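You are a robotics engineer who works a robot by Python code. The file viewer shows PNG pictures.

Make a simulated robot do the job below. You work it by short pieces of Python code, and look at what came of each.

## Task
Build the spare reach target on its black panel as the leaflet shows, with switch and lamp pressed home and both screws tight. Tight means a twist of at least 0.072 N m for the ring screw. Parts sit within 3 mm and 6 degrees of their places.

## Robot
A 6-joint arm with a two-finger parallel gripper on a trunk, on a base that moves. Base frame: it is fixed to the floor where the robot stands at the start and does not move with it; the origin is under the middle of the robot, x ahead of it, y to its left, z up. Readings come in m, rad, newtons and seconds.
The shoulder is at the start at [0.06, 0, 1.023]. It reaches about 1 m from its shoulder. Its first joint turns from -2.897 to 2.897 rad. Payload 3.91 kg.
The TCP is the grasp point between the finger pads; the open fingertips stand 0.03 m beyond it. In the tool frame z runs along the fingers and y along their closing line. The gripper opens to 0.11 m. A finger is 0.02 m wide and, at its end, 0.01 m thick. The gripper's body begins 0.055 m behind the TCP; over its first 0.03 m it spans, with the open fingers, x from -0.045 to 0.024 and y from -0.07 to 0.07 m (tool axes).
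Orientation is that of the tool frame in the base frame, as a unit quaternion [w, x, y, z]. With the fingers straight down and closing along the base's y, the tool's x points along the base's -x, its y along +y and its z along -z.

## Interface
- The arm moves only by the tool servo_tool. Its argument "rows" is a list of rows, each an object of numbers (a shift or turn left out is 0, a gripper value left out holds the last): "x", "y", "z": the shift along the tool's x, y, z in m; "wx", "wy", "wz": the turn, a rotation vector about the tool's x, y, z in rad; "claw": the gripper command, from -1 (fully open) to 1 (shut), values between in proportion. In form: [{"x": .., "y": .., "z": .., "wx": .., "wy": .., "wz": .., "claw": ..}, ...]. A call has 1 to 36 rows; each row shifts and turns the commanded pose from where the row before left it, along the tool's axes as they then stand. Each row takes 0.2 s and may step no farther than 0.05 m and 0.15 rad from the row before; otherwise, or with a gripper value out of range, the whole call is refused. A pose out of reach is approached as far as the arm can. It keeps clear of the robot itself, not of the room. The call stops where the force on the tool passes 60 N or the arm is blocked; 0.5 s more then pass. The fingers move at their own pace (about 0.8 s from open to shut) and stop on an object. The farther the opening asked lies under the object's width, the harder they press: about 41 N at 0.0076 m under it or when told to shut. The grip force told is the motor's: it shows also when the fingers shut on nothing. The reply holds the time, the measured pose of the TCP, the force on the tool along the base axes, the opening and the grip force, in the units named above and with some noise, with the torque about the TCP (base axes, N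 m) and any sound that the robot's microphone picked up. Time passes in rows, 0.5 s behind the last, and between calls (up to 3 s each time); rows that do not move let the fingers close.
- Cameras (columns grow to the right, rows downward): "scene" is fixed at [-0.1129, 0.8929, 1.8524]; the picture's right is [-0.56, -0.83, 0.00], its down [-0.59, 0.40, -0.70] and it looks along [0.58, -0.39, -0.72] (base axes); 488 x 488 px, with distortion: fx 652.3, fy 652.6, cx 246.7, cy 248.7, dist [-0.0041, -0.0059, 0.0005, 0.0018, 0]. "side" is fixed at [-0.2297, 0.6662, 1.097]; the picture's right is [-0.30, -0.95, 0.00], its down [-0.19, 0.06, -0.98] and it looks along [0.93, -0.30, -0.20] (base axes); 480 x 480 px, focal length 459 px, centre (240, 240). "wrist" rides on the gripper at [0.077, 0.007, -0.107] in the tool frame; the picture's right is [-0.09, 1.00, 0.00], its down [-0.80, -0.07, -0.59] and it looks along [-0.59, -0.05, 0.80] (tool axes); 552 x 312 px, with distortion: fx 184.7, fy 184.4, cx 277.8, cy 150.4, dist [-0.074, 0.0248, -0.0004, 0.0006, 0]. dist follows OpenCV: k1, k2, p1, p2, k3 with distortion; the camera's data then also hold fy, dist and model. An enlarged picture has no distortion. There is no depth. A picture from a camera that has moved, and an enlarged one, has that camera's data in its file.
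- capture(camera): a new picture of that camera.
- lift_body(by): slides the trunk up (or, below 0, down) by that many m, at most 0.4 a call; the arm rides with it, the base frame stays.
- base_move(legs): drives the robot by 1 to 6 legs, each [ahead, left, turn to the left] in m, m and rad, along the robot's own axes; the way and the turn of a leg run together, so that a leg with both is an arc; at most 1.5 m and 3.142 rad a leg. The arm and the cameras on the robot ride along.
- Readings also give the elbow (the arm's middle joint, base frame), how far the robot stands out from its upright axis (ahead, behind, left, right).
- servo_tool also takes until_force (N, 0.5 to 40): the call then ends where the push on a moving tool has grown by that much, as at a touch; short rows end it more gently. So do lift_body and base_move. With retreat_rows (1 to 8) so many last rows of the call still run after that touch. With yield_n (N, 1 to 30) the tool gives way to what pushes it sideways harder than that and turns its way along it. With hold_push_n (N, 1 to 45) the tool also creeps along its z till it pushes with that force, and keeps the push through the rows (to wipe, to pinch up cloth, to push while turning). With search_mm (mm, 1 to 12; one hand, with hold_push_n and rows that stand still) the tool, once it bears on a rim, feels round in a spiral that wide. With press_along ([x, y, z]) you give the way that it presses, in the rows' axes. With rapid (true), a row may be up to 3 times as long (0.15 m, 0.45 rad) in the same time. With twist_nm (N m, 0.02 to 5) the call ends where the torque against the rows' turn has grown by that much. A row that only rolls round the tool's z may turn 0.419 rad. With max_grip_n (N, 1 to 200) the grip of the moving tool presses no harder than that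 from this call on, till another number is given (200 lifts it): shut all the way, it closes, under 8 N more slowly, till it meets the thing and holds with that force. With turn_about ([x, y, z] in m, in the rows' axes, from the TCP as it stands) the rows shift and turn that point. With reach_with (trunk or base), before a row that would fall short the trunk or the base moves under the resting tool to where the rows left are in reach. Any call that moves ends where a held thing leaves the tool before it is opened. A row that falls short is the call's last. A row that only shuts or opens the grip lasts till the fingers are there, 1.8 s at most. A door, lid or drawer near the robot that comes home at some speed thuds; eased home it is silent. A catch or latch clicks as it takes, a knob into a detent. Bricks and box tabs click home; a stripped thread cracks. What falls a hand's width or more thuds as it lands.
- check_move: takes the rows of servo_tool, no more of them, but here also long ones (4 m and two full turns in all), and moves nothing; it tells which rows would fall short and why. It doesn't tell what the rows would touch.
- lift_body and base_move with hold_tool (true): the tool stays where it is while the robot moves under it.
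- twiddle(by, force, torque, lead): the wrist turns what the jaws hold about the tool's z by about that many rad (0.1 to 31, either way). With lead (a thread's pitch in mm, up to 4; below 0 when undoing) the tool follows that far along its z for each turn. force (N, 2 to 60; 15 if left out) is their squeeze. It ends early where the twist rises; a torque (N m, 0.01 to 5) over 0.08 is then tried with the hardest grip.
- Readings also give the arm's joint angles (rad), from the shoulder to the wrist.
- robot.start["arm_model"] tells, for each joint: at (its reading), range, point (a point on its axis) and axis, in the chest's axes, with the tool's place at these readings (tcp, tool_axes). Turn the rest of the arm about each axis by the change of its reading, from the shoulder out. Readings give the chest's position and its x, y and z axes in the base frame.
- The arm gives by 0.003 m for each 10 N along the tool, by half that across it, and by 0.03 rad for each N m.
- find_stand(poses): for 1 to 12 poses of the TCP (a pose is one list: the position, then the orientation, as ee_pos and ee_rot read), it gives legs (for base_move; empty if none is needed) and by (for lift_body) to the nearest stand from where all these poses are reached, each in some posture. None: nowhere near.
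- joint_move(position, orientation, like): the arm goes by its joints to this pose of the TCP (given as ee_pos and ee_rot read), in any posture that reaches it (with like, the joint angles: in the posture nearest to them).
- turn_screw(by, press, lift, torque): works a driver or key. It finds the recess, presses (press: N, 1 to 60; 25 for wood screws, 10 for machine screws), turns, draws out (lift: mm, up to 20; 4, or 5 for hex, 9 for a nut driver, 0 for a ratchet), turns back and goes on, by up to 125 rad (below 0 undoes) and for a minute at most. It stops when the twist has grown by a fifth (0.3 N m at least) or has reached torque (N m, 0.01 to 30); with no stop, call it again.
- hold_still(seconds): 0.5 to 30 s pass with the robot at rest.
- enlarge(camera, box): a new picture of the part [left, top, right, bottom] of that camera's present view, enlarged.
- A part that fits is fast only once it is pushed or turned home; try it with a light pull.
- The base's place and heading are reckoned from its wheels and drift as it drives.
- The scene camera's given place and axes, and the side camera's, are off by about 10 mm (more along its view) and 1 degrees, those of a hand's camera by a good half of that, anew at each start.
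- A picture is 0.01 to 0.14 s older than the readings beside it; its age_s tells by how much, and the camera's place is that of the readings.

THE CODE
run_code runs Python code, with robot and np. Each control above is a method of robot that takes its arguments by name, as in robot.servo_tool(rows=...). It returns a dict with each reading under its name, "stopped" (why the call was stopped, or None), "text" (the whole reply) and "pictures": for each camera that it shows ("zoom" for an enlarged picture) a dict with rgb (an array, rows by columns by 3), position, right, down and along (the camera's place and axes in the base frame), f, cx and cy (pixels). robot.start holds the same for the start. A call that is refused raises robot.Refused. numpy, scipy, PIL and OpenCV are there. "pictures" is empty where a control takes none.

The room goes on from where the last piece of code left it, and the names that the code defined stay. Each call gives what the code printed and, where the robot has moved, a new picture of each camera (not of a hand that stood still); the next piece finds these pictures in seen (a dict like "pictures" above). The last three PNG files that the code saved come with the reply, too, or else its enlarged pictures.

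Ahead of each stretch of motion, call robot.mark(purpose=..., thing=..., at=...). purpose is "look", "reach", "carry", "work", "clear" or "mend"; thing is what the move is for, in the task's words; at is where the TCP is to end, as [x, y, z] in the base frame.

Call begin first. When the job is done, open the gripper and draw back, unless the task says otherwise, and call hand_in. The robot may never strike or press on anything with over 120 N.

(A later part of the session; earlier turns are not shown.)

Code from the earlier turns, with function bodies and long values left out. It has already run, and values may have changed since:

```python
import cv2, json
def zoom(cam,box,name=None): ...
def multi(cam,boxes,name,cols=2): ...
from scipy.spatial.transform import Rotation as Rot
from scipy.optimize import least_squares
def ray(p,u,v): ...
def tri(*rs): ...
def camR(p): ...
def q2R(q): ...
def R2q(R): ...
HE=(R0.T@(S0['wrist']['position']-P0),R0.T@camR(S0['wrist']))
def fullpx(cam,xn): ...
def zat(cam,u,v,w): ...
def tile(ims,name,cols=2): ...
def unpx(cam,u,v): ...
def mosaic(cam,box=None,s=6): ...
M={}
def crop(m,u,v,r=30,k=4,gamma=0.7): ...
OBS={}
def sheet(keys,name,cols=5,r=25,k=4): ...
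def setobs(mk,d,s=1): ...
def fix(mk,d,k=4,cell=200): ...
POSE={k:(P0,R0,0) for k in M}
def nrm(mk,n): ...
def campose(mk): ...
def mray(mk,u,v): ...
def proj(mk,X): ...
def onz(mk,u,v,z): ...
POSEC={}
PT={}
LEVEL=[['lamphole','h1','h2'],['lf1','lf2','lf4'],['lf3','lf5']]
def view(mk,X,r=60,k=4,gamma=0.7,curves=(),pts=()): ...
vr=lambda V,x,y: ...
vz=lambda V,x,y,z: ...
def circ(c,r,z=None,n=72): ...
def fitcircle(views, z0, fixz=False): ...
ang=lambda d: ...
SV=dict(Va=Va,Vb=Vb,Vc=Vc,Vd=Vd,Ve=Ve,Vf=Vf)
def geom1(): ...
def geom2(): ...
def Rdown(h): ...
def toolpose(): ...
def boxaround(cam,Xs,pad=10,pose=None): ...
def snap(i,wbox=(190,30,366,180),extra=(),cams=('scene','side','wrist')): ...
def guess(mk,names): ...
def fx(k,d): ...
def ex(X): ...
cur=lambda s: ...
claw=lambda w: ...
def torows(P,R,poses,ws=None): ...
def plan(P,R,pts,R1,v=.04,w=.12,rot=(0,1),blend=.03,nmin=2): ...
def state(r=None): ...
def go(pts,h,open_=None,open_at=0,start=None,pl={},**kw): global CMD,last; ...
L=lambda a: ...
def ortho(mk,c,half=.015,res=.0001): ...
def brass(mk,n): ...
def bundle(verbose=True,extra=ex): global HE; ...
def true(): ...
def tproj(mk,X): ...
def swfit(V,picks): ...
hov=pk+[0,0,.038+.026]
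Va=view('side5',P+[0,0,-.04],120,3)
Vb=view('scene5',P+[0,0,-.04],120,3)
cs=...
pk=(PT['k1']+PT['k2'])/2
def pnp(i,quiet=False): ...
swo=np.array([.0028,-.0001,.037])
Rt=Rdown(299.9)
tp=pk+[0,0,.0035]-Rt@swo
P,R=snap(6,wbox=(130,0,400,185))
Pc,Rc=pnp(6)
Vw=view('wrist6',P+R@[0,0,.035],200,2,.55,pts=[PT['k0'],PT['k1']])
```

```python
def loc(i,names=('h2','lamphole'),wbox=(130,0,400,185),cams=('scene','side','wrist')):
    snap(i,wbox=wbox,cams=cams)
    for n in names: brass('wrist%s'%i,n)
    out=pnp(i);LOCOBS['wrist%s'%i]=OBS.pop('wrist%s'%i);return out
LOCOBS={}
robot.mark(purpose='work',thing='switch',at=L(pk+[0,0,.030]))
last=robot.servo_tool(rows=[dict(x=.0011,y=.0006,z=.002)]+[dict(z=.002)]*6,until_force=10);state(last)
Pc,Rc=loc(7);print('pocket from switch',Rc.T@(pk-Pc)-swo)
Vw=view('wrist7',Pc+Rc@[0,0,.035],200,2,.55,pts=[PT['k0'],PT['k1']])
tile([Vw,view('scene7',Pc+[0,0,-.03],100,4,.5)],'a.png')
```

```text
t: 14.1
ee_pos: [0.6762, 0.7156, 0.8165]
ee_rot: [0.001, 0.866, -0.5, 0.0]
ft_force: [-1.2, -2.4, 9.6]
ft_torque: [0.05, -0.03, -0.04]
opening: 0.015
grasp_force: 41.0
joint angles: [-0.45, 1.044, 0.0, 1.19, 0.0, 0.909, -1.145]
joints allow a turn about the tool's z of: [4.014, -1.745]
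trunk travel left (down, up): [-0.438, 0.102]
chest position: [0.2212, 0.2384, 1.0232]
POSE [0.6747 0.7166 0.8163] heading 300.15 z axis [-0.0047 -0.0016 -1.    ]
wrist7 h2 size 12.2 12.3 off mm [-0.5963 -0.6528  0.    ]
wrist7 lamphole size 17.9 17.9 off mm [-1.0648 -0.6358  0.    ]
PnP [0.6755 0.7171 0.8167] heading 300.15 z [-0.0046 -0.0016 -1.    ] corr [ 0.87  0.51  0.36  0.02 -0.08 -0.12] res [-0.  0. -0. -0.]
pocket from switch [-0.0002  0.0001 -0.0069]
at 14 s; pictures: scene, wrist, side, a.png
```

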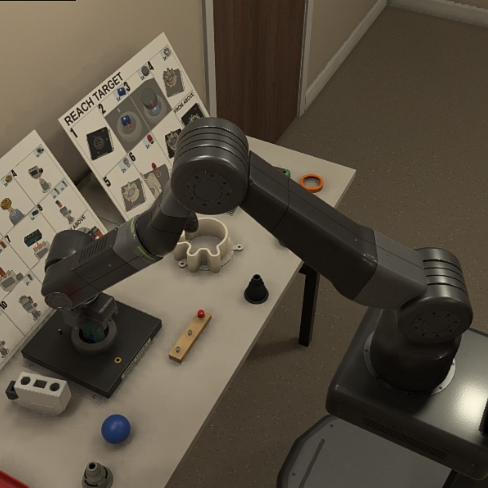

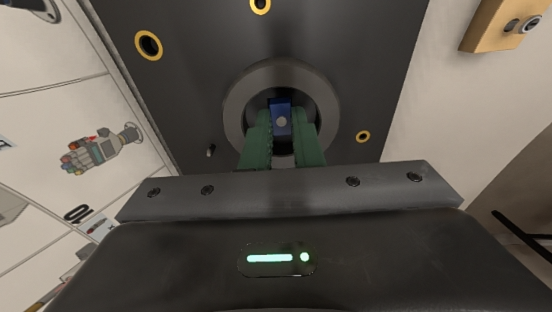

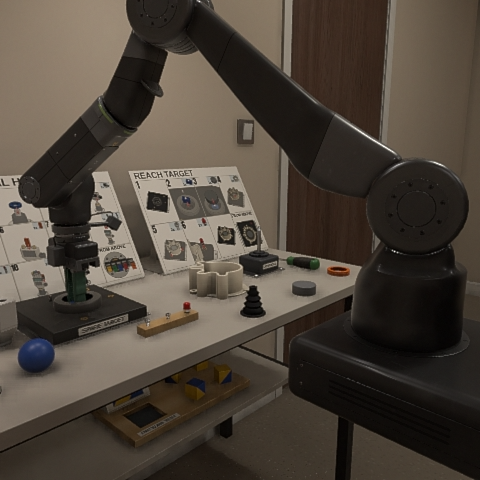

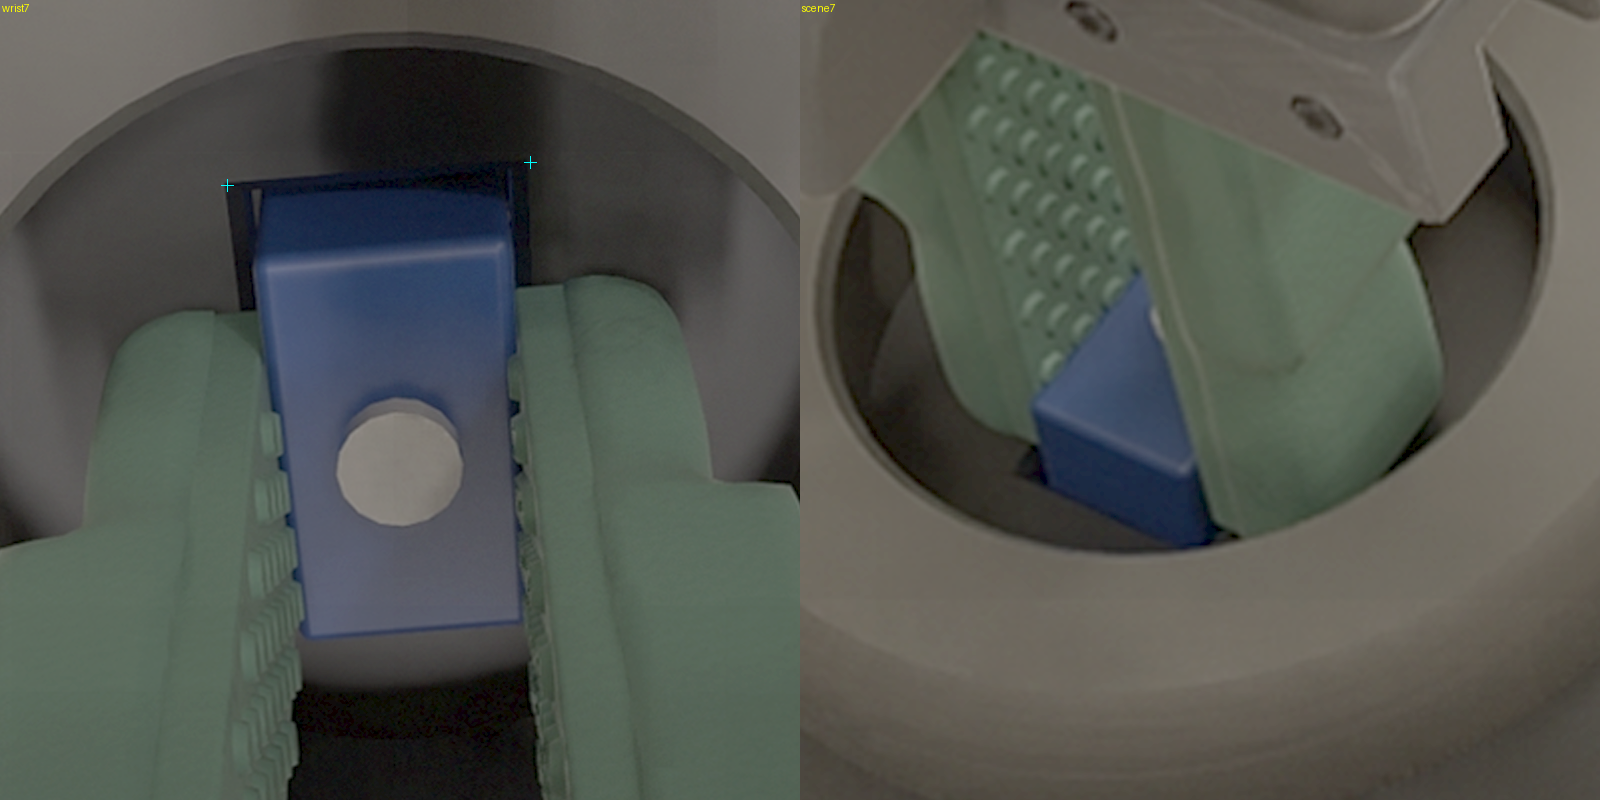

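```python
print(last['text'])
Ve=SV['Ve'];e1=(PT['k2']-PT['k0']);e1/=np.linalg.norm(e1);e2=(PT['k1']-PT['k0']);e2/=np.linalg.norm(e2)
for nm,p,dzs in(('chamfer foot',(539,407),(.001,.0015,.002)),('floor corner',(547,444),(.006,.007,.008,.009))):
    for dz in dzs:
        q=vz(Ve,*p,PT['k0'][2]-dz)-PT['k0'];print(nm,dz,round(q@e1*1e3,2),round(q@e2*1e3,2))
```

```text
t: 14.1
ee_pos: [0.6762, 0.7156, 0.8165]
ee_rot: [0.001, 0.866, -0.5, 0.0]
ft_force: [-1.2, -2.4, 9.6]
ft_torque: [0.05, -0.03, -0.04]
opening: 0.015
grasp_force: 41.0
joint angles: [-0.45, 1.044, 0.0, 1.19, 0.0, 0.909, -1.145]
elbow: [0.474, 0.5475, 1.2774]
joints allow a turn about the tool's z of: [4.014, -1.745]
trunk travel left (down, up): [-0.438, 0.102]
robot x, y, heading: [0.2202, 0.2343, 0.502]
stands out: [0.685, 0.28, 0.315, 0.28]
chest position: [0.2212, 0.2384, 1.0232]
chest axes: [[0.8781, 0.4785, -0.0009], [-0.4785, 0.8781, -0.0006], [0.0005, 0.001, 1.0]]
chamfer foot 0.001 1.12 1.51
chamfer foot 0.0015 0.86 1.22
chamfer foot 0.002 0.59 0.93
floor corner 0.006 1.9 2.08
floor corner 0.007 1.37 1.5
floor corner 0.008 0.84 0.93
floor corner 0.009 0.32 0.35
at 14 s; pictures: none, as the robot has not moved
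```

```python
last=robot.servo_tool(rows=[dict(z=-.002,claw=claw(.021)),dict(z=-.0005),dict(z=-.001),dict(z=-.0015)]);state(last)
Pc,Rc=loc(8,cams=('wrist',));print('pocket from switch(old grip)',Rc.T@(pk-Pc)-swo,'tips above floor',Pc[2]-.03-pk[2])
```

```text
t: 15.2
ee_pos: [0.6779, 0.7158, 0.8167]
ee_rot: [0.002, 0.866, -0.5, 0.0]
ft_force: [0.6, -0.3, -0.4]
ft_torque: [0.0, 0.03, 0.0]
opening: 0.0205
grasp_force: 0.0
joint angles: [-0.449, 1.04, 0.0, 1.19, 0.0, 0.911, -1.147]
joints allow a turn about the tool's z of: [4.014, -1.745]
trunk travel left (down, up): [-0.438, 0.102]
chest position: [0.2216, 0.2386, 1.0229]
POSE [0.6763 0.7158 0.8174] heading 299.94 z axis [-0.004  -0.0023 -1.    ]
wrist8 h2 size 12.2 12.4 off mm [ 0.3875 -0.8007  0.    ]
wrist8 lamphole size 18.0 18.0 off mm [ 0.6569 -1.4229  0.    ]
PnP [0.6756 0.717  0.8172] heading 300.08 z [-0.0032 -0.0023 -1.    ] corr [-0.67  1.15 -0.19  0.08 -0.82  2.53] res [ 0.2 -0.5 -0.1  0.4]
pocket from switch(old grip) [-0.0003  0.0002 -0.0064] tips above floor 0.0005650294989250071
at 15 s; pictures: scene, wrist, side, 431_zoom.png, 432_zoom.png, 433_zoom.png
```

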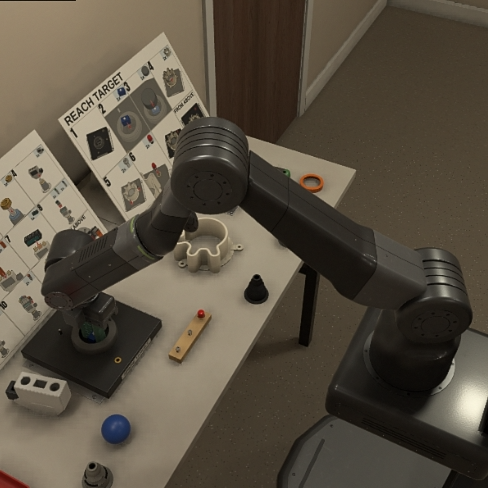

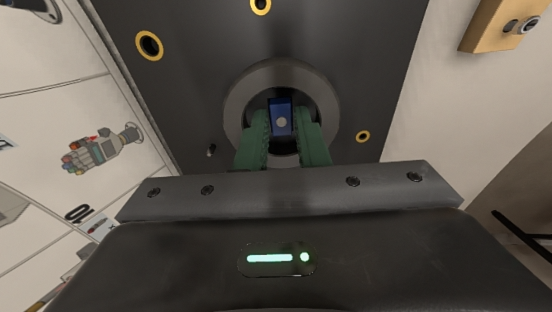

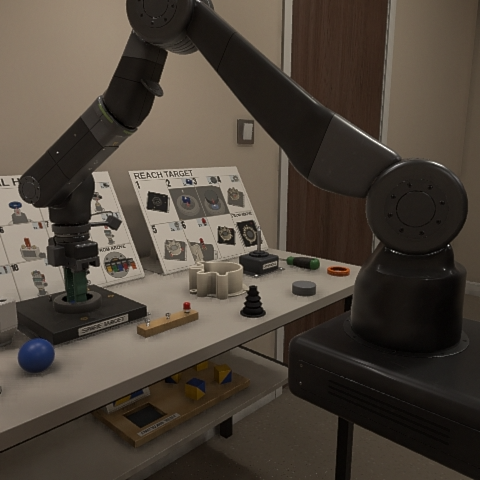

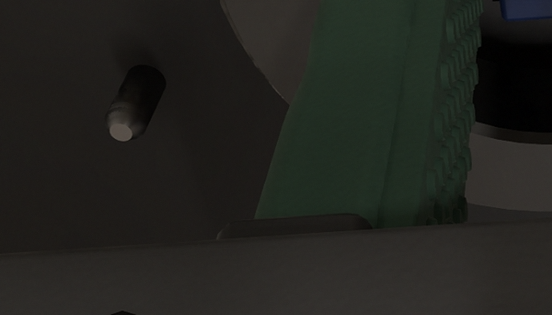

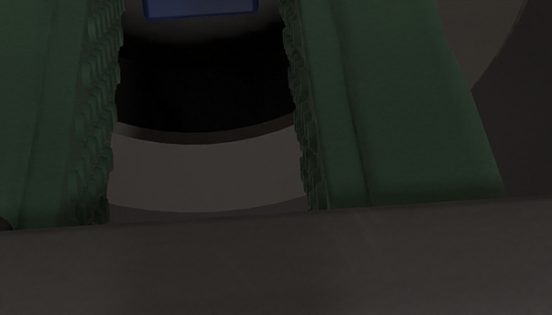

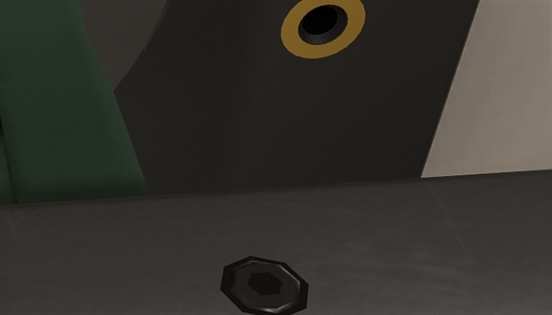

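```python
last=robot.servo_tool(rows=[dict(z=-.0022),{},{'claw':1}]);state(last)
Pc,Rc=loc(9,cams=('wrist',));print('tips above floor',Pc[2]-.03-pk[2])
V9=view('wrist9',Pc+Rc@[0,0,.03],200,2,.55,pts=[PT['k0'],PT['k1']])
if .001<Pc[2]-.03-pk[2]<.0045:
    last=robot.servo_tool(rows=[dict(z=.0015)]*8,until_force=24);state(last)
    Pc,Rc=loc(10,cams=('wrist',));print('tips above floor',Pc[2]-.03-pk[2])
    tile([V9,view('wrist10',Pc+Rc@[0,0,.03],200,2,.55,pts=[PT['k0'],PT['k1']])],'a.png')
else: tile([V9],'a.png',1)
```

```text
t: 16.1
ee_pos: [0.6752, 0.7139, 0.8186]
ee_rot: [0.002, 0.866, -0.5, 0.001]
ft_force: [0.9, -0.2, 0.9]
mean force: [0.25, 0.05, 0.01]
ft_torque: [0.03, -0.01, 0.0]
opening: 0.0151
grasp_force: 40.7
joint angles: [-0.45, 1.037, 0.0, 1.194, -0.002, 0.913, -1.145]
joints allow a turn about the tool's z of: [4.014, -1.745]
trunk travel left (down, up): [-0.438, 0.102]
chest position: [0.2216, 0.2386, 1.023]
POSE [0.6754 0.717  0.8188] heading 300.08 z axis [-0.0024 -0.0041 -1.    ]
wrist9 h2 size 12.2 12.3 off mm [ 0.5971 -0.1073  0.    ]
wrist9 lamphole size 18.0 18.0 off mm [ 0.1331 -0.2046  0.    ]
PnP [0.6751 0.717  0.8192] heading 300.10 z [-0.0023 -0.0041 -1.    ] corr [-0.34  0.02  0.36 -0.01 -0.09  0.38] res [ 0.1 -0.1 -0.   0.1]
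tips above floor 0.002538743742268812
t: 18.0
ee_pos: [0.6758, 0.7153, 0.817]
ee_rot: [0.002, 0.866, -0.5, 0.001]
ft_force: [-0.5, -1.3, 21.9]
ft_torque: [-0.17, 0.06, 0.02]
opening: 0.0149
grasp_force: 41.0
joint angles: [-0.45, 1.045, 0.0, 1.183, -0.003, 0.916, -1.143]
joints allow a turn about the tool's z of: [4.014, -1.745]
trunk travel left (down, up): [-0.438, 0.102]
chest position: [0.2202, 0.2375, 1.0232]
heard: snap
POSE [0.6752 0.7144 0.8178] heading 300.10 z axis [-0.0004 -0.0042 -1.    ]
wrist10 h2 size 12.2 12.3 off mm [-0.1253 -2.9642  0.    ]
wrist10 lamphole size 18.0 18.1 off mm [-0.1944 -2.9968  0.    ]
PnP [0.6753 0.7174 0.8179] heading 300.11 z [-0.0003 -0.0041 -1.    ] corr [ 0.15  2.94  0.06  0.16 -0.08  0.16] res [-0.1  0.  -0.   0.1]
tips above floor 0.0012611963159855355
at 18 s; pictures: scene, wrist, side, a.png
```

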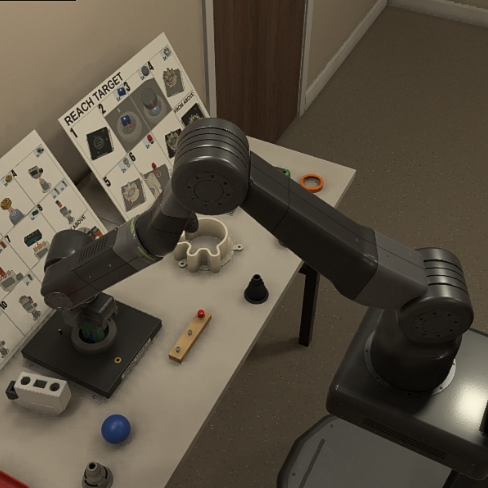

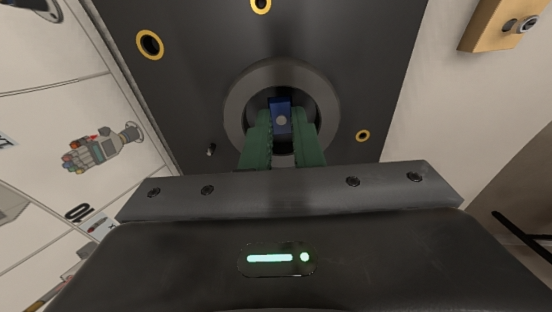

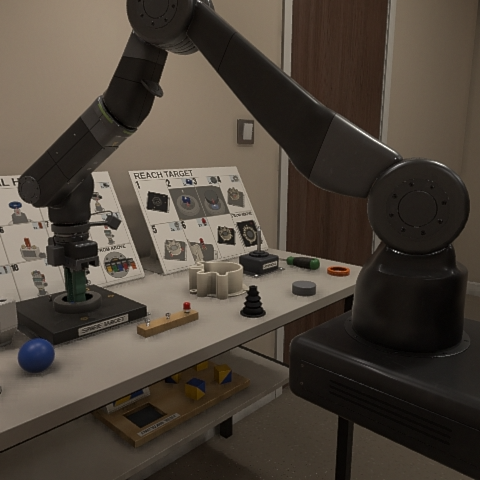

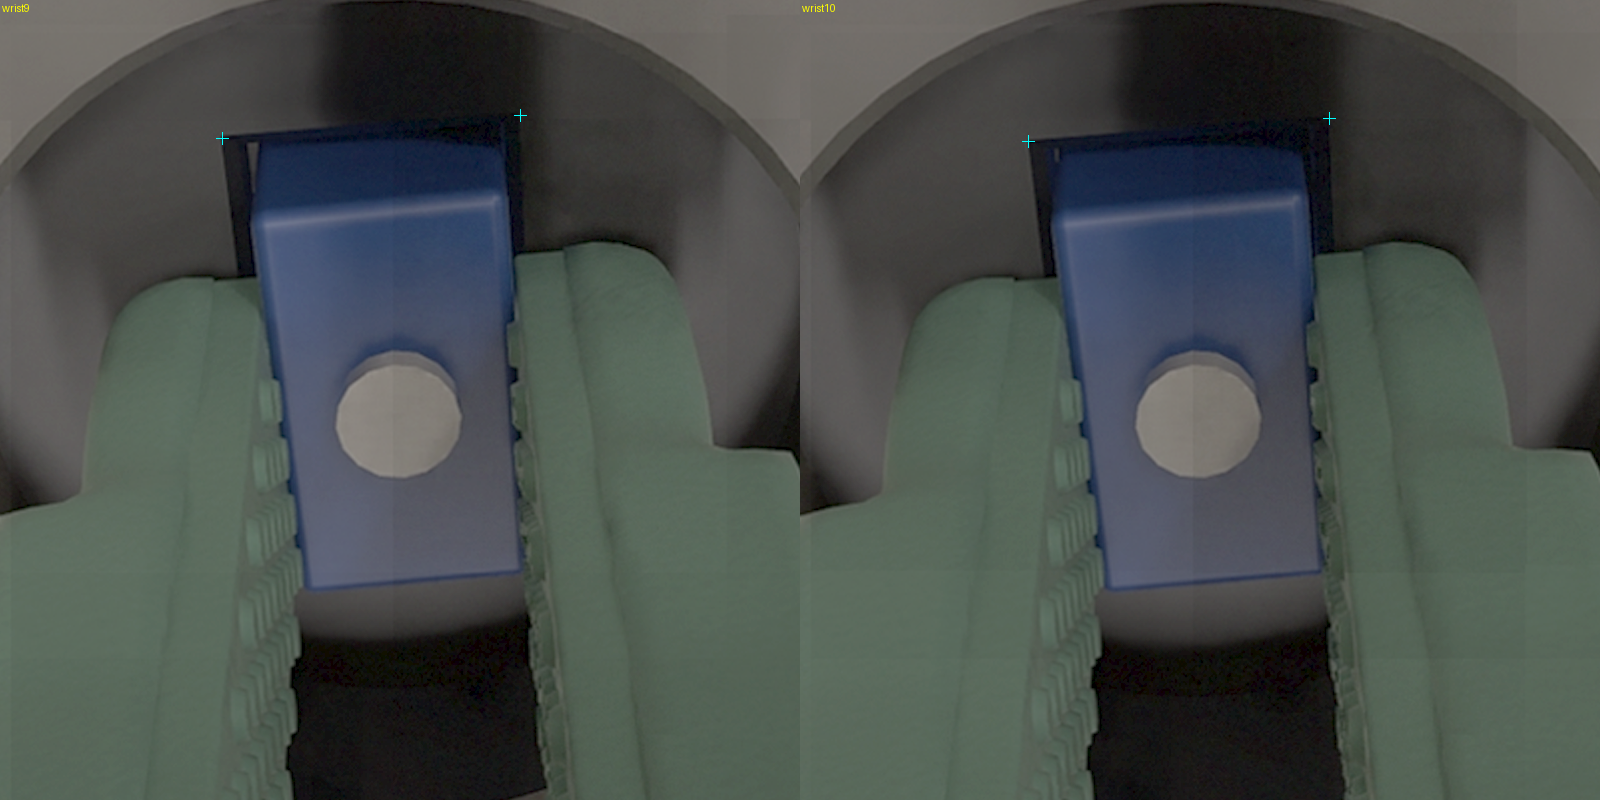

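```python
print(last['stopped'])
last=robot.servo_tool(rows=[dict(z=-.003)]*3+[dict(z=-.0015),dict(z=-.001),dict(z=-.001),{},{}],until_force=26);state(last);print(last['stopped'])
Pc,Rc=loc(11,cams=('wrist',));print('tips above floor',Pc[2]-.03-pk[2])
tile([view('wrist11',Pc+Rc@[0,0,.03],200,2,.55,pts=[PT['k0'],PT['k1']])],'a.png',1)
```

```text
None
t: 19.8
ee_pos: [0.6758, 0.7152, 0.817]
ee_rot: [0.001, 0.866, -0.5, 0.0]
ft_force: [1.7, 2.8, 0.2]
mean force: [1.42, 3.09, 0.13]
ft_torque: [-0.02, -0.02, 0.06]
opening: 0.0149
grasp_force: 41.2
joint angles: [-0.45, 1.038, 0.0, 1.194, -0.002, 0.911, -1.145]
joints allow a turn about the tool's z of: [4.014, -1.745]
trunk travel left (down, up): [-0.438, 0.102]
chest position: [0.2218, 0.2397, 1.0225]
POSE [0.6743 0.7156 0.8175] heading 300.02 z axis [-0.0025 -0.0042 -1.    ]
None
wrist11 h2 size 12.2 12.3 off mm [-1.0467 -1.7499  0.    ]
wrist11 lamphole size 17.9 18.0 off mm [-1.4849 -2.2243  0.    ]
PnP [0.6754 0.7174 0.8178] heading 300.13 z [-0.0016 -0.0041 -1.    ] corr [ 1.19  1.83  0.35  0.1  -0.83  1.85] res [ 0.1 -0.3 -0.1  0.3]
tips above floor 0.0012249342375215688
at 20 s; pictures: scene, wrist, side, a.png
```

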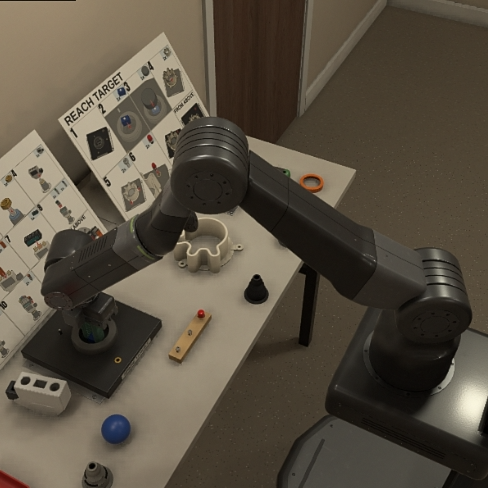

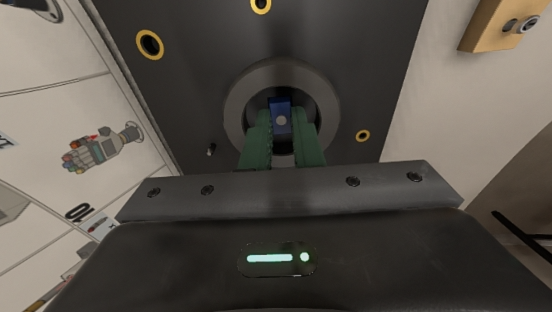

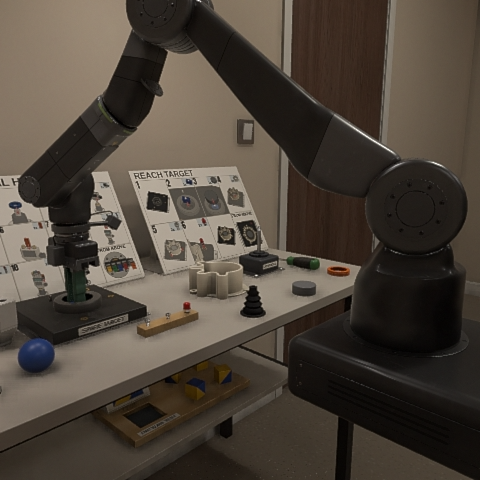

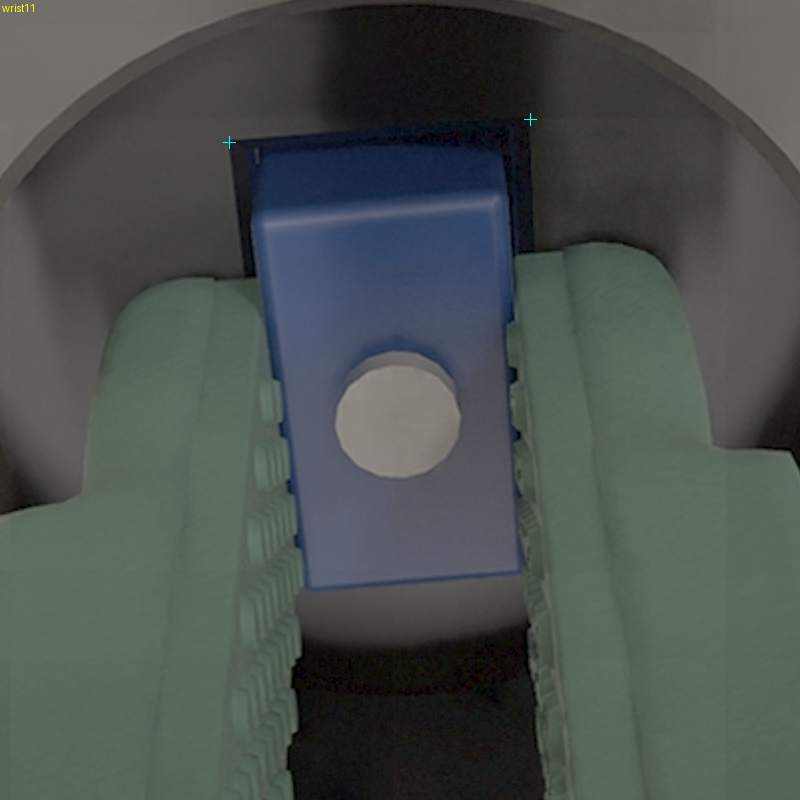

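```python
last=robot.servo_tool(rows=[dict(z=-.001),dict(z=-.0008),{},{}],until_force=4);state(last);print(last['stopped'])
Pc,Rc=loc(12,cams=('wrist',));print('tips above floor',Pc[2]-.03-pk[2])
tile([view('wrist12',Pc+Rc@[0,0,.03],200,1.5,.55,pts=[PT['k0'],PT['k1']])],'a.png',1)
geom1()
```

```text
t: 20.9
ee_pos: [0.6755, 0.715, 0.8222]
ee_rot: [0.002, 0.866, -0.5, 0.0]
ft_force: [-1.1, -0.2, 0.2]
mean force: [-0.13, 0.06, 0.0]
ft_torque: [-0.03, 0.01, 0.01]
opening: 0.0149
grasp_force: 40.8
joint angles: [-0.45, 1.033, 0.0, 1.19, 0.0, 0.92, -1.145]
joints allow a turn about the tool's z of: [4.014, -1.745]
trunk travel left (down, up): [-0.438, 0.102]
chest position: [0.2214, 0.2392, 1.0225]
heard: pop
POSE [0.6759 0.7161 0.8211] heading 300.06 z axis [-0.0035 -0.004  -1.    ]
None
wrist12 h2 size 12.2 12.2 off mm [ 0.9198 -1.1311  0.    ]
wrist12 lamphole size 17.9 17.9 off mm [-0.2477 -1.3382  0.    ]
PnP [0.6756 0.717  0.8221] heading 300.10 z [-0.0032 -0.004  -1.    ] corr [-0.27  0.9   0.93  0.04 -0.24  0.8 ] res [ 0.1 -0.1 -0.1  0.1]
tips above floor 0.005447608042421059
sw corner (array([0.5168, 0.6925, 0.7762]), [0.0, 0.0])
sw corner (array([0.5194, 0.6648, 0.776 ]), [0.0, 0.0])
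sw corner (array([0.5044, 0.6635, 0.7756]), [0.0001, 0.0001])
sw corner (array([0.5015, 0.6909, 0.7761]), [0.0001, 0.0001])
sw corner (array([0.5019, 0.6911, 0.7606]), [0.0, 0.0])
sw corner (array([0.5041, 0.6636, 0.7605]), [0.0, 0.0])
switch L 0.027807137982777716 0.027553498508289805 W 0.015397254743636374 0.015061917677765005 H 0.015473632170529772 0.015094481675151816 ang -84.66334220436386 -83.95492167921597 -85.31301516508702 centre [0.5105 0.6779 0.776 ] [0.5104 0.678  0.7784]
well (array([0.6767, 0.7144, 0.8034]), np.float64(0.02972346130473245), np.float64(0.0006436215818558869))
pocket 0.7866407566062341 [0.6765 0.7148 0.7866] 0.019310607353857173 0.031332991192374704 -60.17218378294916 28.984698301814404
pocket 0.7876407566062341 [0.6757 0.715  0.7876] 0.0192924098510456 0.031303464301538055 -60.17218378294913 28.98469830181464
pocket 0.7886407566062341 [0.675  0.7152 0.7886] 0.019274212348233816 0.031273937410701655 -60.17218378294915 28.98469830181446
pocket depth [(0.004, array([-0.0016,  0.0006, -0.004 ])), (0.005, array([-0.0009,  0.0004, -0.005 ])), (0.006, array([-0.0001,  0.0002, -0.006 ]))]
button (array([0.6983, 0.2196, 0.7812]), np.float64(0.02753304046439676), np.float64(0.0018341604149330337)) bottom (array([0.6987, 0.2191, 0.7607]), np.float64(0.027983025689847712), np.float64(0.0007277011646946441))
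boss [(65, np.float64(0.043)), (27, np.float64(0.0434)), (-5, np.float64(0.0431)), (-34, np.float64(0.043)), (-70, np.float64(0.0426)), (-116, np.float64(0.0425)), (-150, np.float64(0.0421)), (176, np.float64(0.0429)), (146, np.float64(0.0428)), (104, np.float64(0.0424))]
at 21 s; pictures: scene, wrist, side, a.png
```

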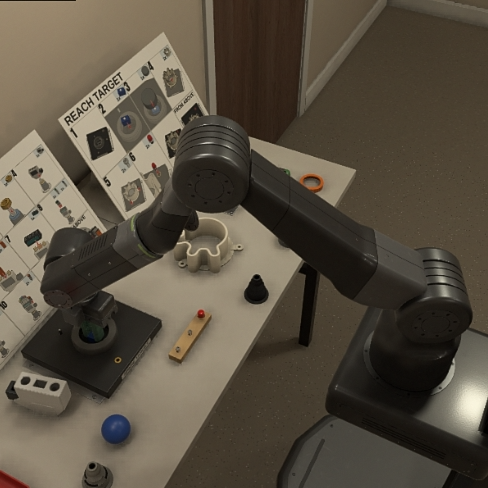

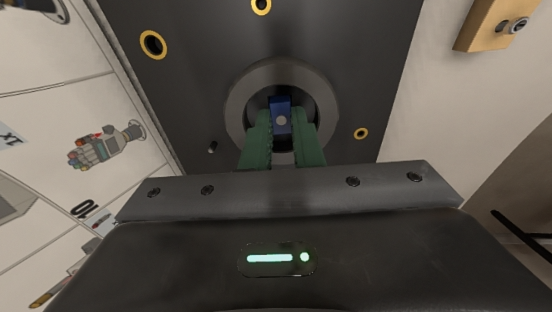

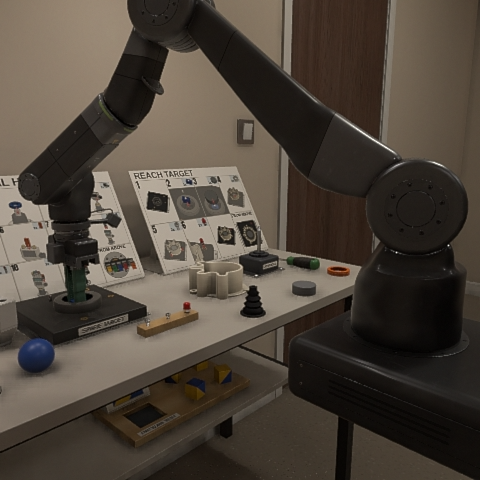

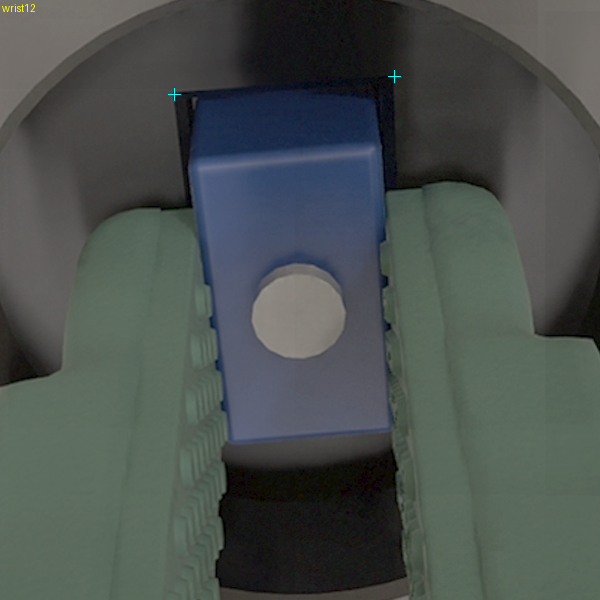

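```python
robot.mark(purpose='mend',thing='switch',at=[.6754,.7174,.8178])
rows=[dict(z=-.003),dict(z=-.0025),{},dict(z=.0025),dict(z=.003),dict(z=.003)]+[dict(z=.0018)]*6
last=robot.servo_tool(rows=rows,until_force=26);state(last);print(last['stopped'])
Pc,Rc=loc(13,cams=('wrist',));print('tips above floor',Pc[2]-.03-pk[2])
tile([view('wrist13',Pc+Rc@[0,0,.03],200,1.5,.55,pts=[PT['k0'],PT['k1']])],'a.png',1)
```

```text
t: 23.5
ee_pos: [0.6759, 0.7171, 0.8173]
ee_rot: [0.002, 0.866, -0.5, 0.001]
ft_force: [0.6, -0.9, 20.1]
ft_torque: [-0.13, 0.07, -0.04]
opening: 0.0149
grasp_force: 41.3
joint angles: [-0.45, 1.044, 0.0, 1.187, -0.003, 0.913, -1.143]
joints allow a turn about the tool's z of: [4.014, -1.745]
trunk travel left (down, up): [-0.438, 0.102]
chest position: [0.2215, 0.2381, 1.0232]
heard: snap
POSE [0.6763 0.7156 0.8176] heading 300.07 z axis [ 0.0017 -0.0026 -1.    ]
None
wrist13 h2 size 12.2 12.3 off mm [ 1.2693 -1.8277  0.    ]
wrist13 lamphole size 18.0 18.0 off mm [ 0.913  -1.8787  0.    ]
PnP [0.6753 0.7174 0.8178] heading 300.09 z [ 0.0016 -0.0025 -1.    ] corr [-1.06  1.74  0.28  0.09  0.06  0.26] res [0.  0.  0.  0.1]
tips above floor 0.0012224320041802628
at 24 s; pictures: scene, wrist, side, a.png
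```

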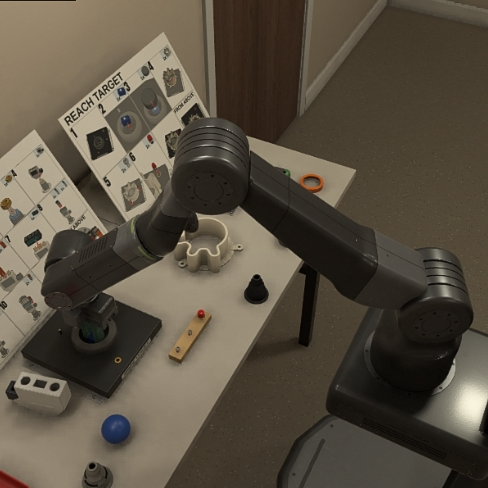

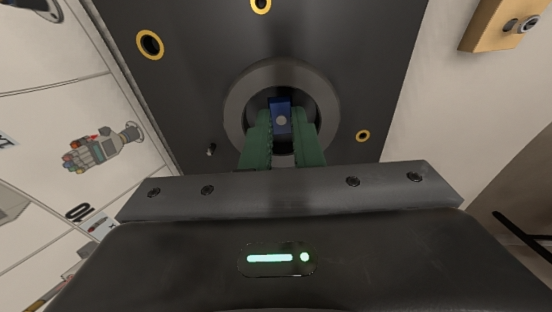

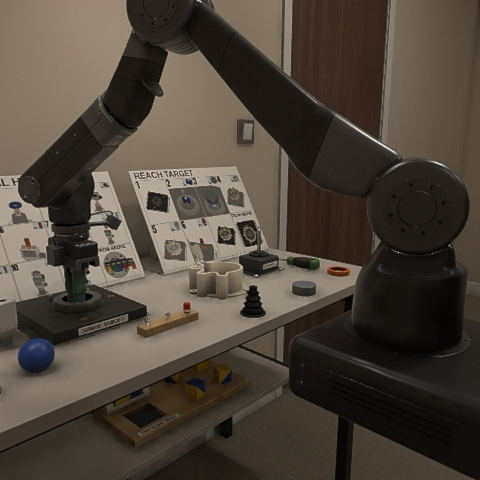

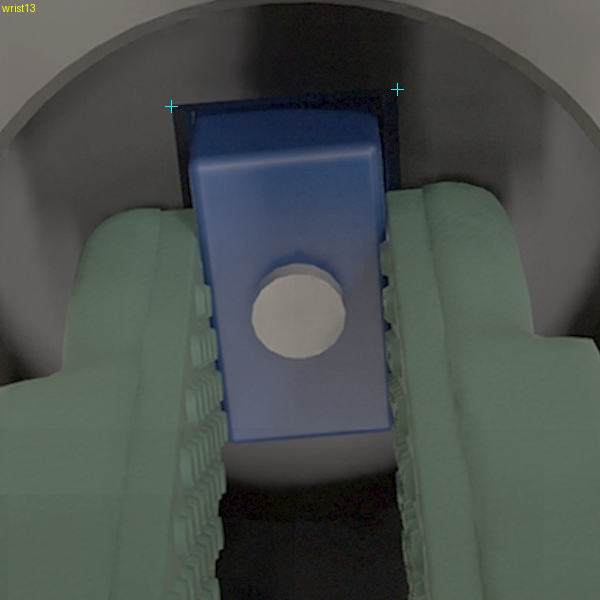

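```python
robot.mark(purpose='work',thing='switch',at=[.6754,.7174,.8178])
last=robot.servo_tool(rows=[dict(z=-.004),dict(z=-.004),dict(z=-.002),dict(z=-.001),{},{}]);state(last);print(last['stopped'])
Pc,Rc=loc(14,cams=('wrist',));print('tips above floor',Pc[2]-.03-pk[2])
tile([view('wrist14',Pc+Rc@[0,0,.03],200,1.5,.55,pts=[PT['k0'],PT['k1']])],'a.png',1)
```

```text
t: 24.8
ee_pos: [0.676, 0.7172, 0.8173]
ee_rot: [0.002, 0.866, -0.5, 0.001]
ft_force: [-0.6, -1.7, -4.0]
mean force: [-0.22, -0.5, -3.12]
ft_torque: [-0.01, -0.04, 0.02]
opening: 0.0149
grasp_force: 41.1
joint angles: [-0.45, 1.04, 0.0, 1.19, -0.002, 0.913, -1.143]
joints allow a turn about the tool's z of: [4.014, -1.745]
trunk travel left (down, up): [-0.438, 0.102]
chest position: [0.2215, 0.2384, 1.0227]
POSE [0.6751 0.7167 0.8185] heading 299.97 z axis [-0.0037 -0.0051 -1.    ]
None
wrist14 h2 size 12.3 12.4 off mm [-1.0732 -0.32    0.    ]
wrist14 lamphole size 18.1 18.1 off mm [-0.2409 -0.8423  0.    ]
PnP [0.6756 0.7175 0.8178] heading 300.09 z [-0.0029 -0.0051 -1.    ] corr [ 0.46  0.77 -0.62  0.07 -0.81  2.1 ] res [ 0.1 -0.4 -0.1  0.3]
tips above floor 0.0012242913501948616
at 25 s; pictures: scene, wrist, side, a.png
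```

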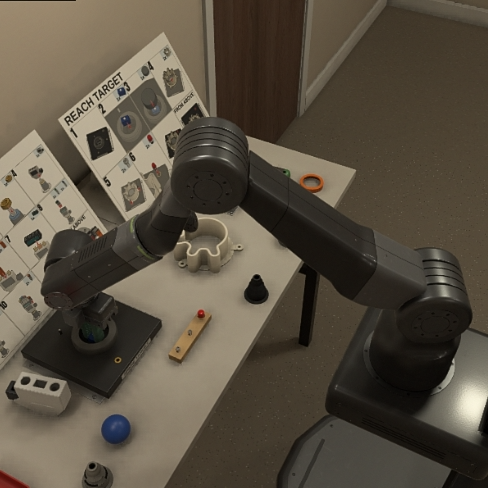

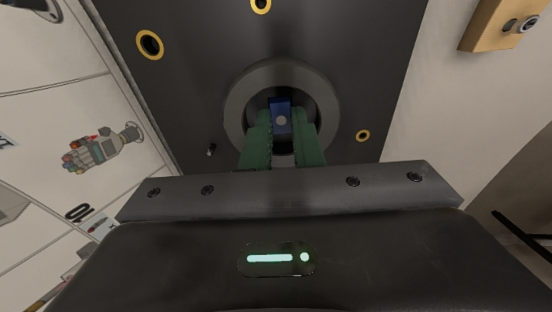

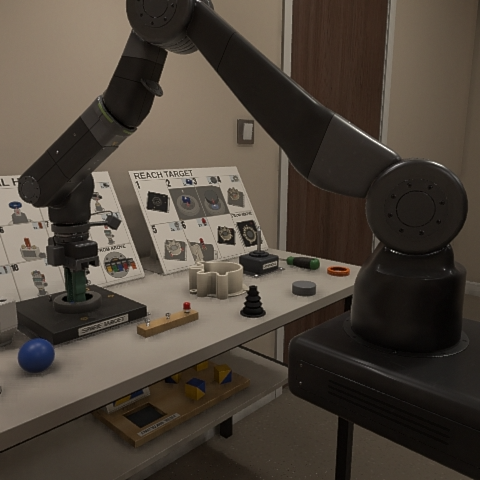

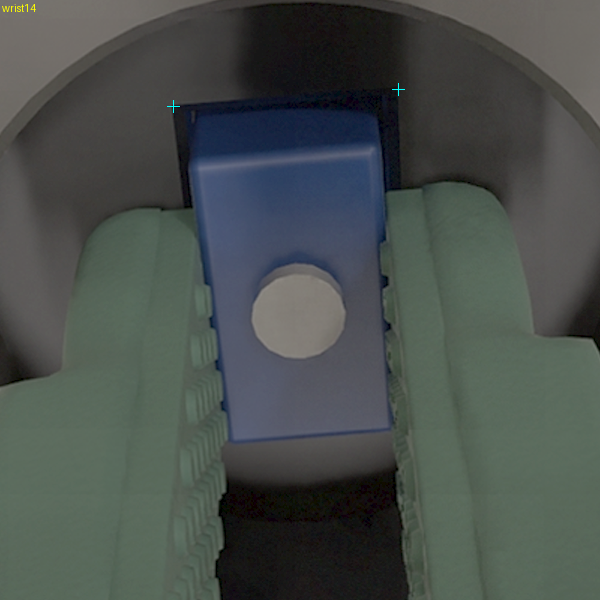

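```python
ZT=0.7606
robot.mark(purpose='clear',thing='switch',at=[.6756,.7175,.86])
last=robot.servo_tool(rows=[{'claw':claw(.024)},dict(z=-.008),dict(z=-.016),dict(z=-.02)]);P,R=state(last)
bp=np.array([.6985,.2193,ZT+.0115+.03])
robot.mark(purpose='reach',thing='grey button',at=L(bp))
S=np.array([.6756,.7173,.8193+.044])
go([S+[0,0,.03],bp+[0,0,.09],bp+[0,0,.022]],255,open_=.075,open_at=1,start=(S,Rc),pl=dict(v=.045,rot=(.05,.9),blend=.05))
P,R=snap(15,wbox=(190,30,366,180))
Vw=view('wrist15',[.6985,.2193,.7812],250,2,curves=[circ([.6985,.2193,.7805],.028)])
fl=lambda w:[[P+R@np.array([x,s*(w/2+.001),z]) for x,z in((.0095,0),(.0095,.03),(-.0095,.03),(-.0095,0))] for s in(1,-1)]
tile([Vw],'a.png',1);tile([view('side15',P+[0,0,-.03],150,2.5,curves=fl(.075)),view('scene15',P+[0,0,-.03],150,2.5,curves=fl(.075))],'b.png')
z=zat('scene',95,333,60);tile([z],'c.png',1)
```

```text
t: 26.5
ee_pos: [0.6748, 0.7144, 0.8642]
ee_rot: [0.002, 0.866, -0.5, 0.001]
ft_force: [-0.6, 0.0, -0.7]
ft_torque: [-0.01, 0.02, -0.01]
opening: 0.0233
grasp_force: 0.0
joint angles: [-0.45, 0.963, 0.0, 1.189, -0.002, 0.991, -1.145]
joints allow a turn about the tool's z of: [4.014, -1.745]
trunk travel left (down, up): [-0.438, 0.102]
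chest position: [0.2212, 0.2382, 1.0228]
heard: pop
POSE [0.6741 0.7142 0.8634] heading 300.14 z axis [-0.0045 -0.0072 -1.    ]
t: 30.5
ee_pos: [0.6961, 0.217, 0.8223]
ee_rot: [0.002, -0.607, 0.794, 0.002]
ft_force: [-0.4, -0.2, 0.2]
ft_torque: [0.03, 0.02, -0.03]
opening: 0.0748
grasp_force: 0.1
joint angles: [0.461, 0.794, 0.0, 1.789, 0.009, 0.555, -1.276]
joints allow a turn about the tool's z of: [4.189, -1.745]
trunk travel left (down, up): [-0.438, 0.102]
chest position: [0.2232, 0.2365, 1.0235]
POSE [0.6963 0.2184 0.8227] heading 254.86 z axis [ 0.0018  0.0047 -1.    ]
rows 15 err mm [-2.1912 -0.9104 -1.4057] deg [ 0.269  -0.101  -0.1359]
at 31 s; pictures: scene, wrist, side, a.png, b.png, c.png
```

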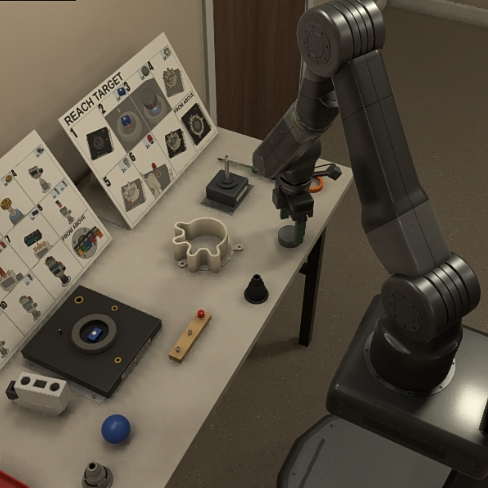

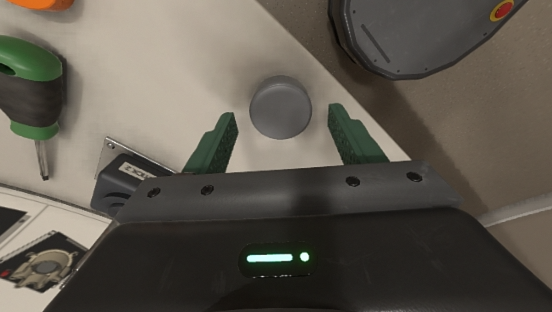

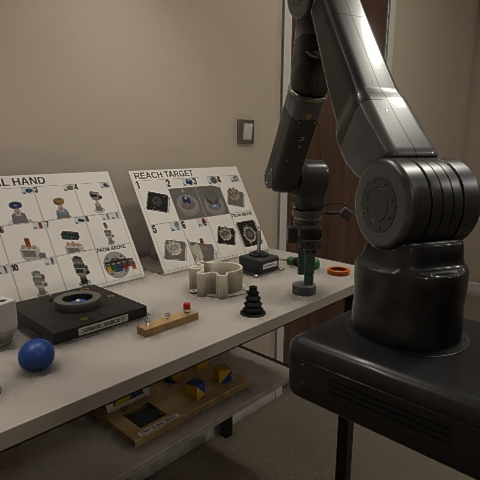

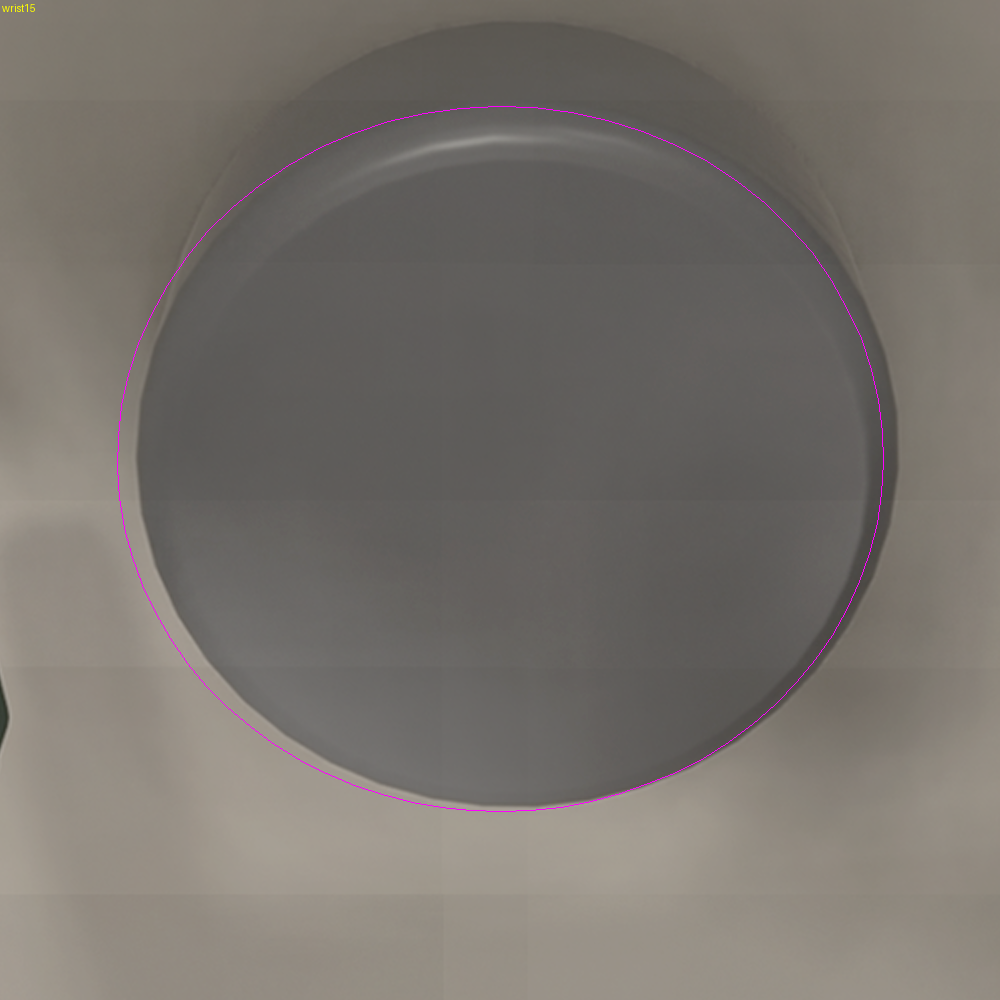

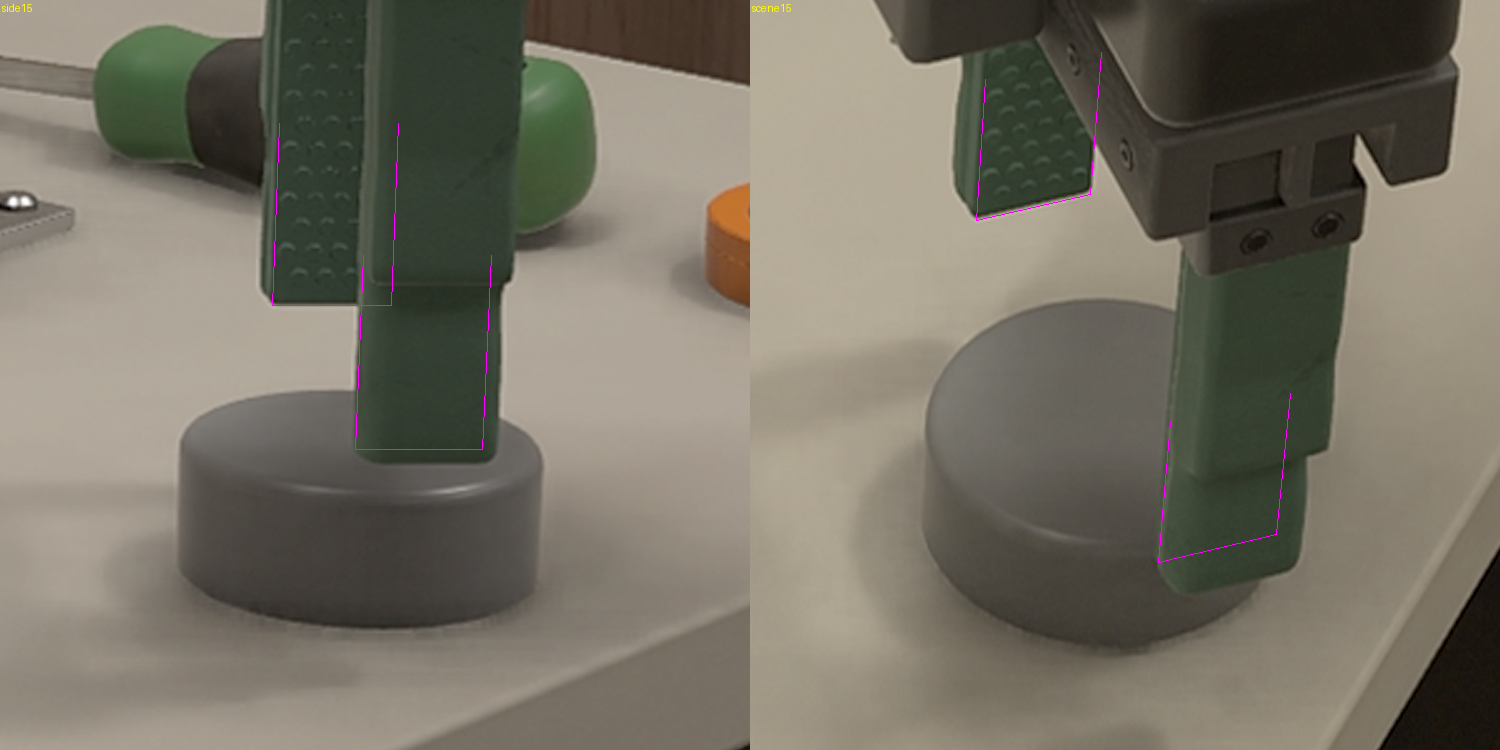

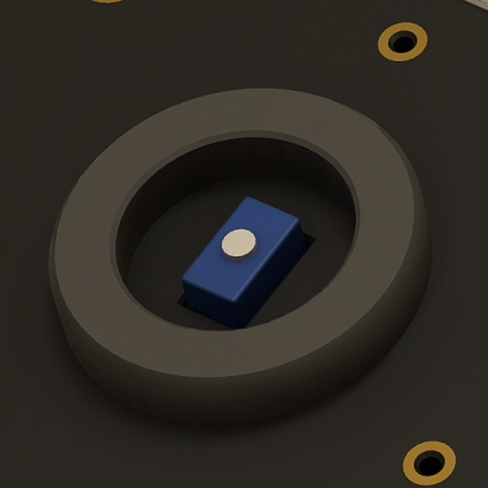

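```python
def look(i,Xs,pad=8,cams=('scene','side')):
    P,R=toolpose()
    for c in cams: M[c+str(i)]=mosaic(c,boxaround(c,Xs,pad));POSE[c+str(i)]=(P,R,1)
look('15b',circ(pk,.05))
Va=view('scene15b',pk+[0,0,.01],60,5);Vb=view('side15b',pk+[0,0,.01],60,5);tile([Va,Vb],'a.png')
def white(mk,X):
    u,v=proj(mk,X);a=crop(M[mk],u,v,60 if M[mk]['cam']=='wrist' else 25,4,1).astype(float);s=a[...,0];m=(s>(s.max()*.75)).astype(np.uint8)
    cs,_=cv2.findContours(m,cv2.RETR_EXTERNAL,cv2.CHAIN_APPROX_NONE);(x,y),wh,_=cv2.fitEllipse(max(cs,key=cv2.contourArea));h=len(s)/2
    return mray(mk,u+(x-h)/4,v+(y-h)/4)
print('now',tri(white('scene15b',pk+[0,0,.011]),white('side15b',pk+[0,0,.011])))
for k in('wrist7','wrist8','wrist9','wrist10','wrist13','wrist14'):
    o,d=white(k,pk+[0,0,.011]);print(k,tri((o,d),(pk,np.array([0,0,1.]))))
```

```text
now (array([0.6771, 0.7147, 0.7978]), [0.0, 0.0])
wrist7 (array([0.6768, 0.7148, 0.7965]), [0.0002, 0.0002])
wrist8 (array([0.6768, 0.7148, 0.7974]), [0.0001, 0.0001])
wrist9 (array([0.6767, 0.7147, 0.797 ]), [0.0, 0.0])
wrist10 (array([0.677 , 0.7149, 0.7962]), [0.0004, 0.0004])
wrist13 (array([0.6768, 0.7148, 0.7962]), [0.0002, 0.0002])
wrist14 (array([0.6769, 0.7148, 0.7962]), [0.0002, 0.0002])
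at 31 s; pictures: a.png
```

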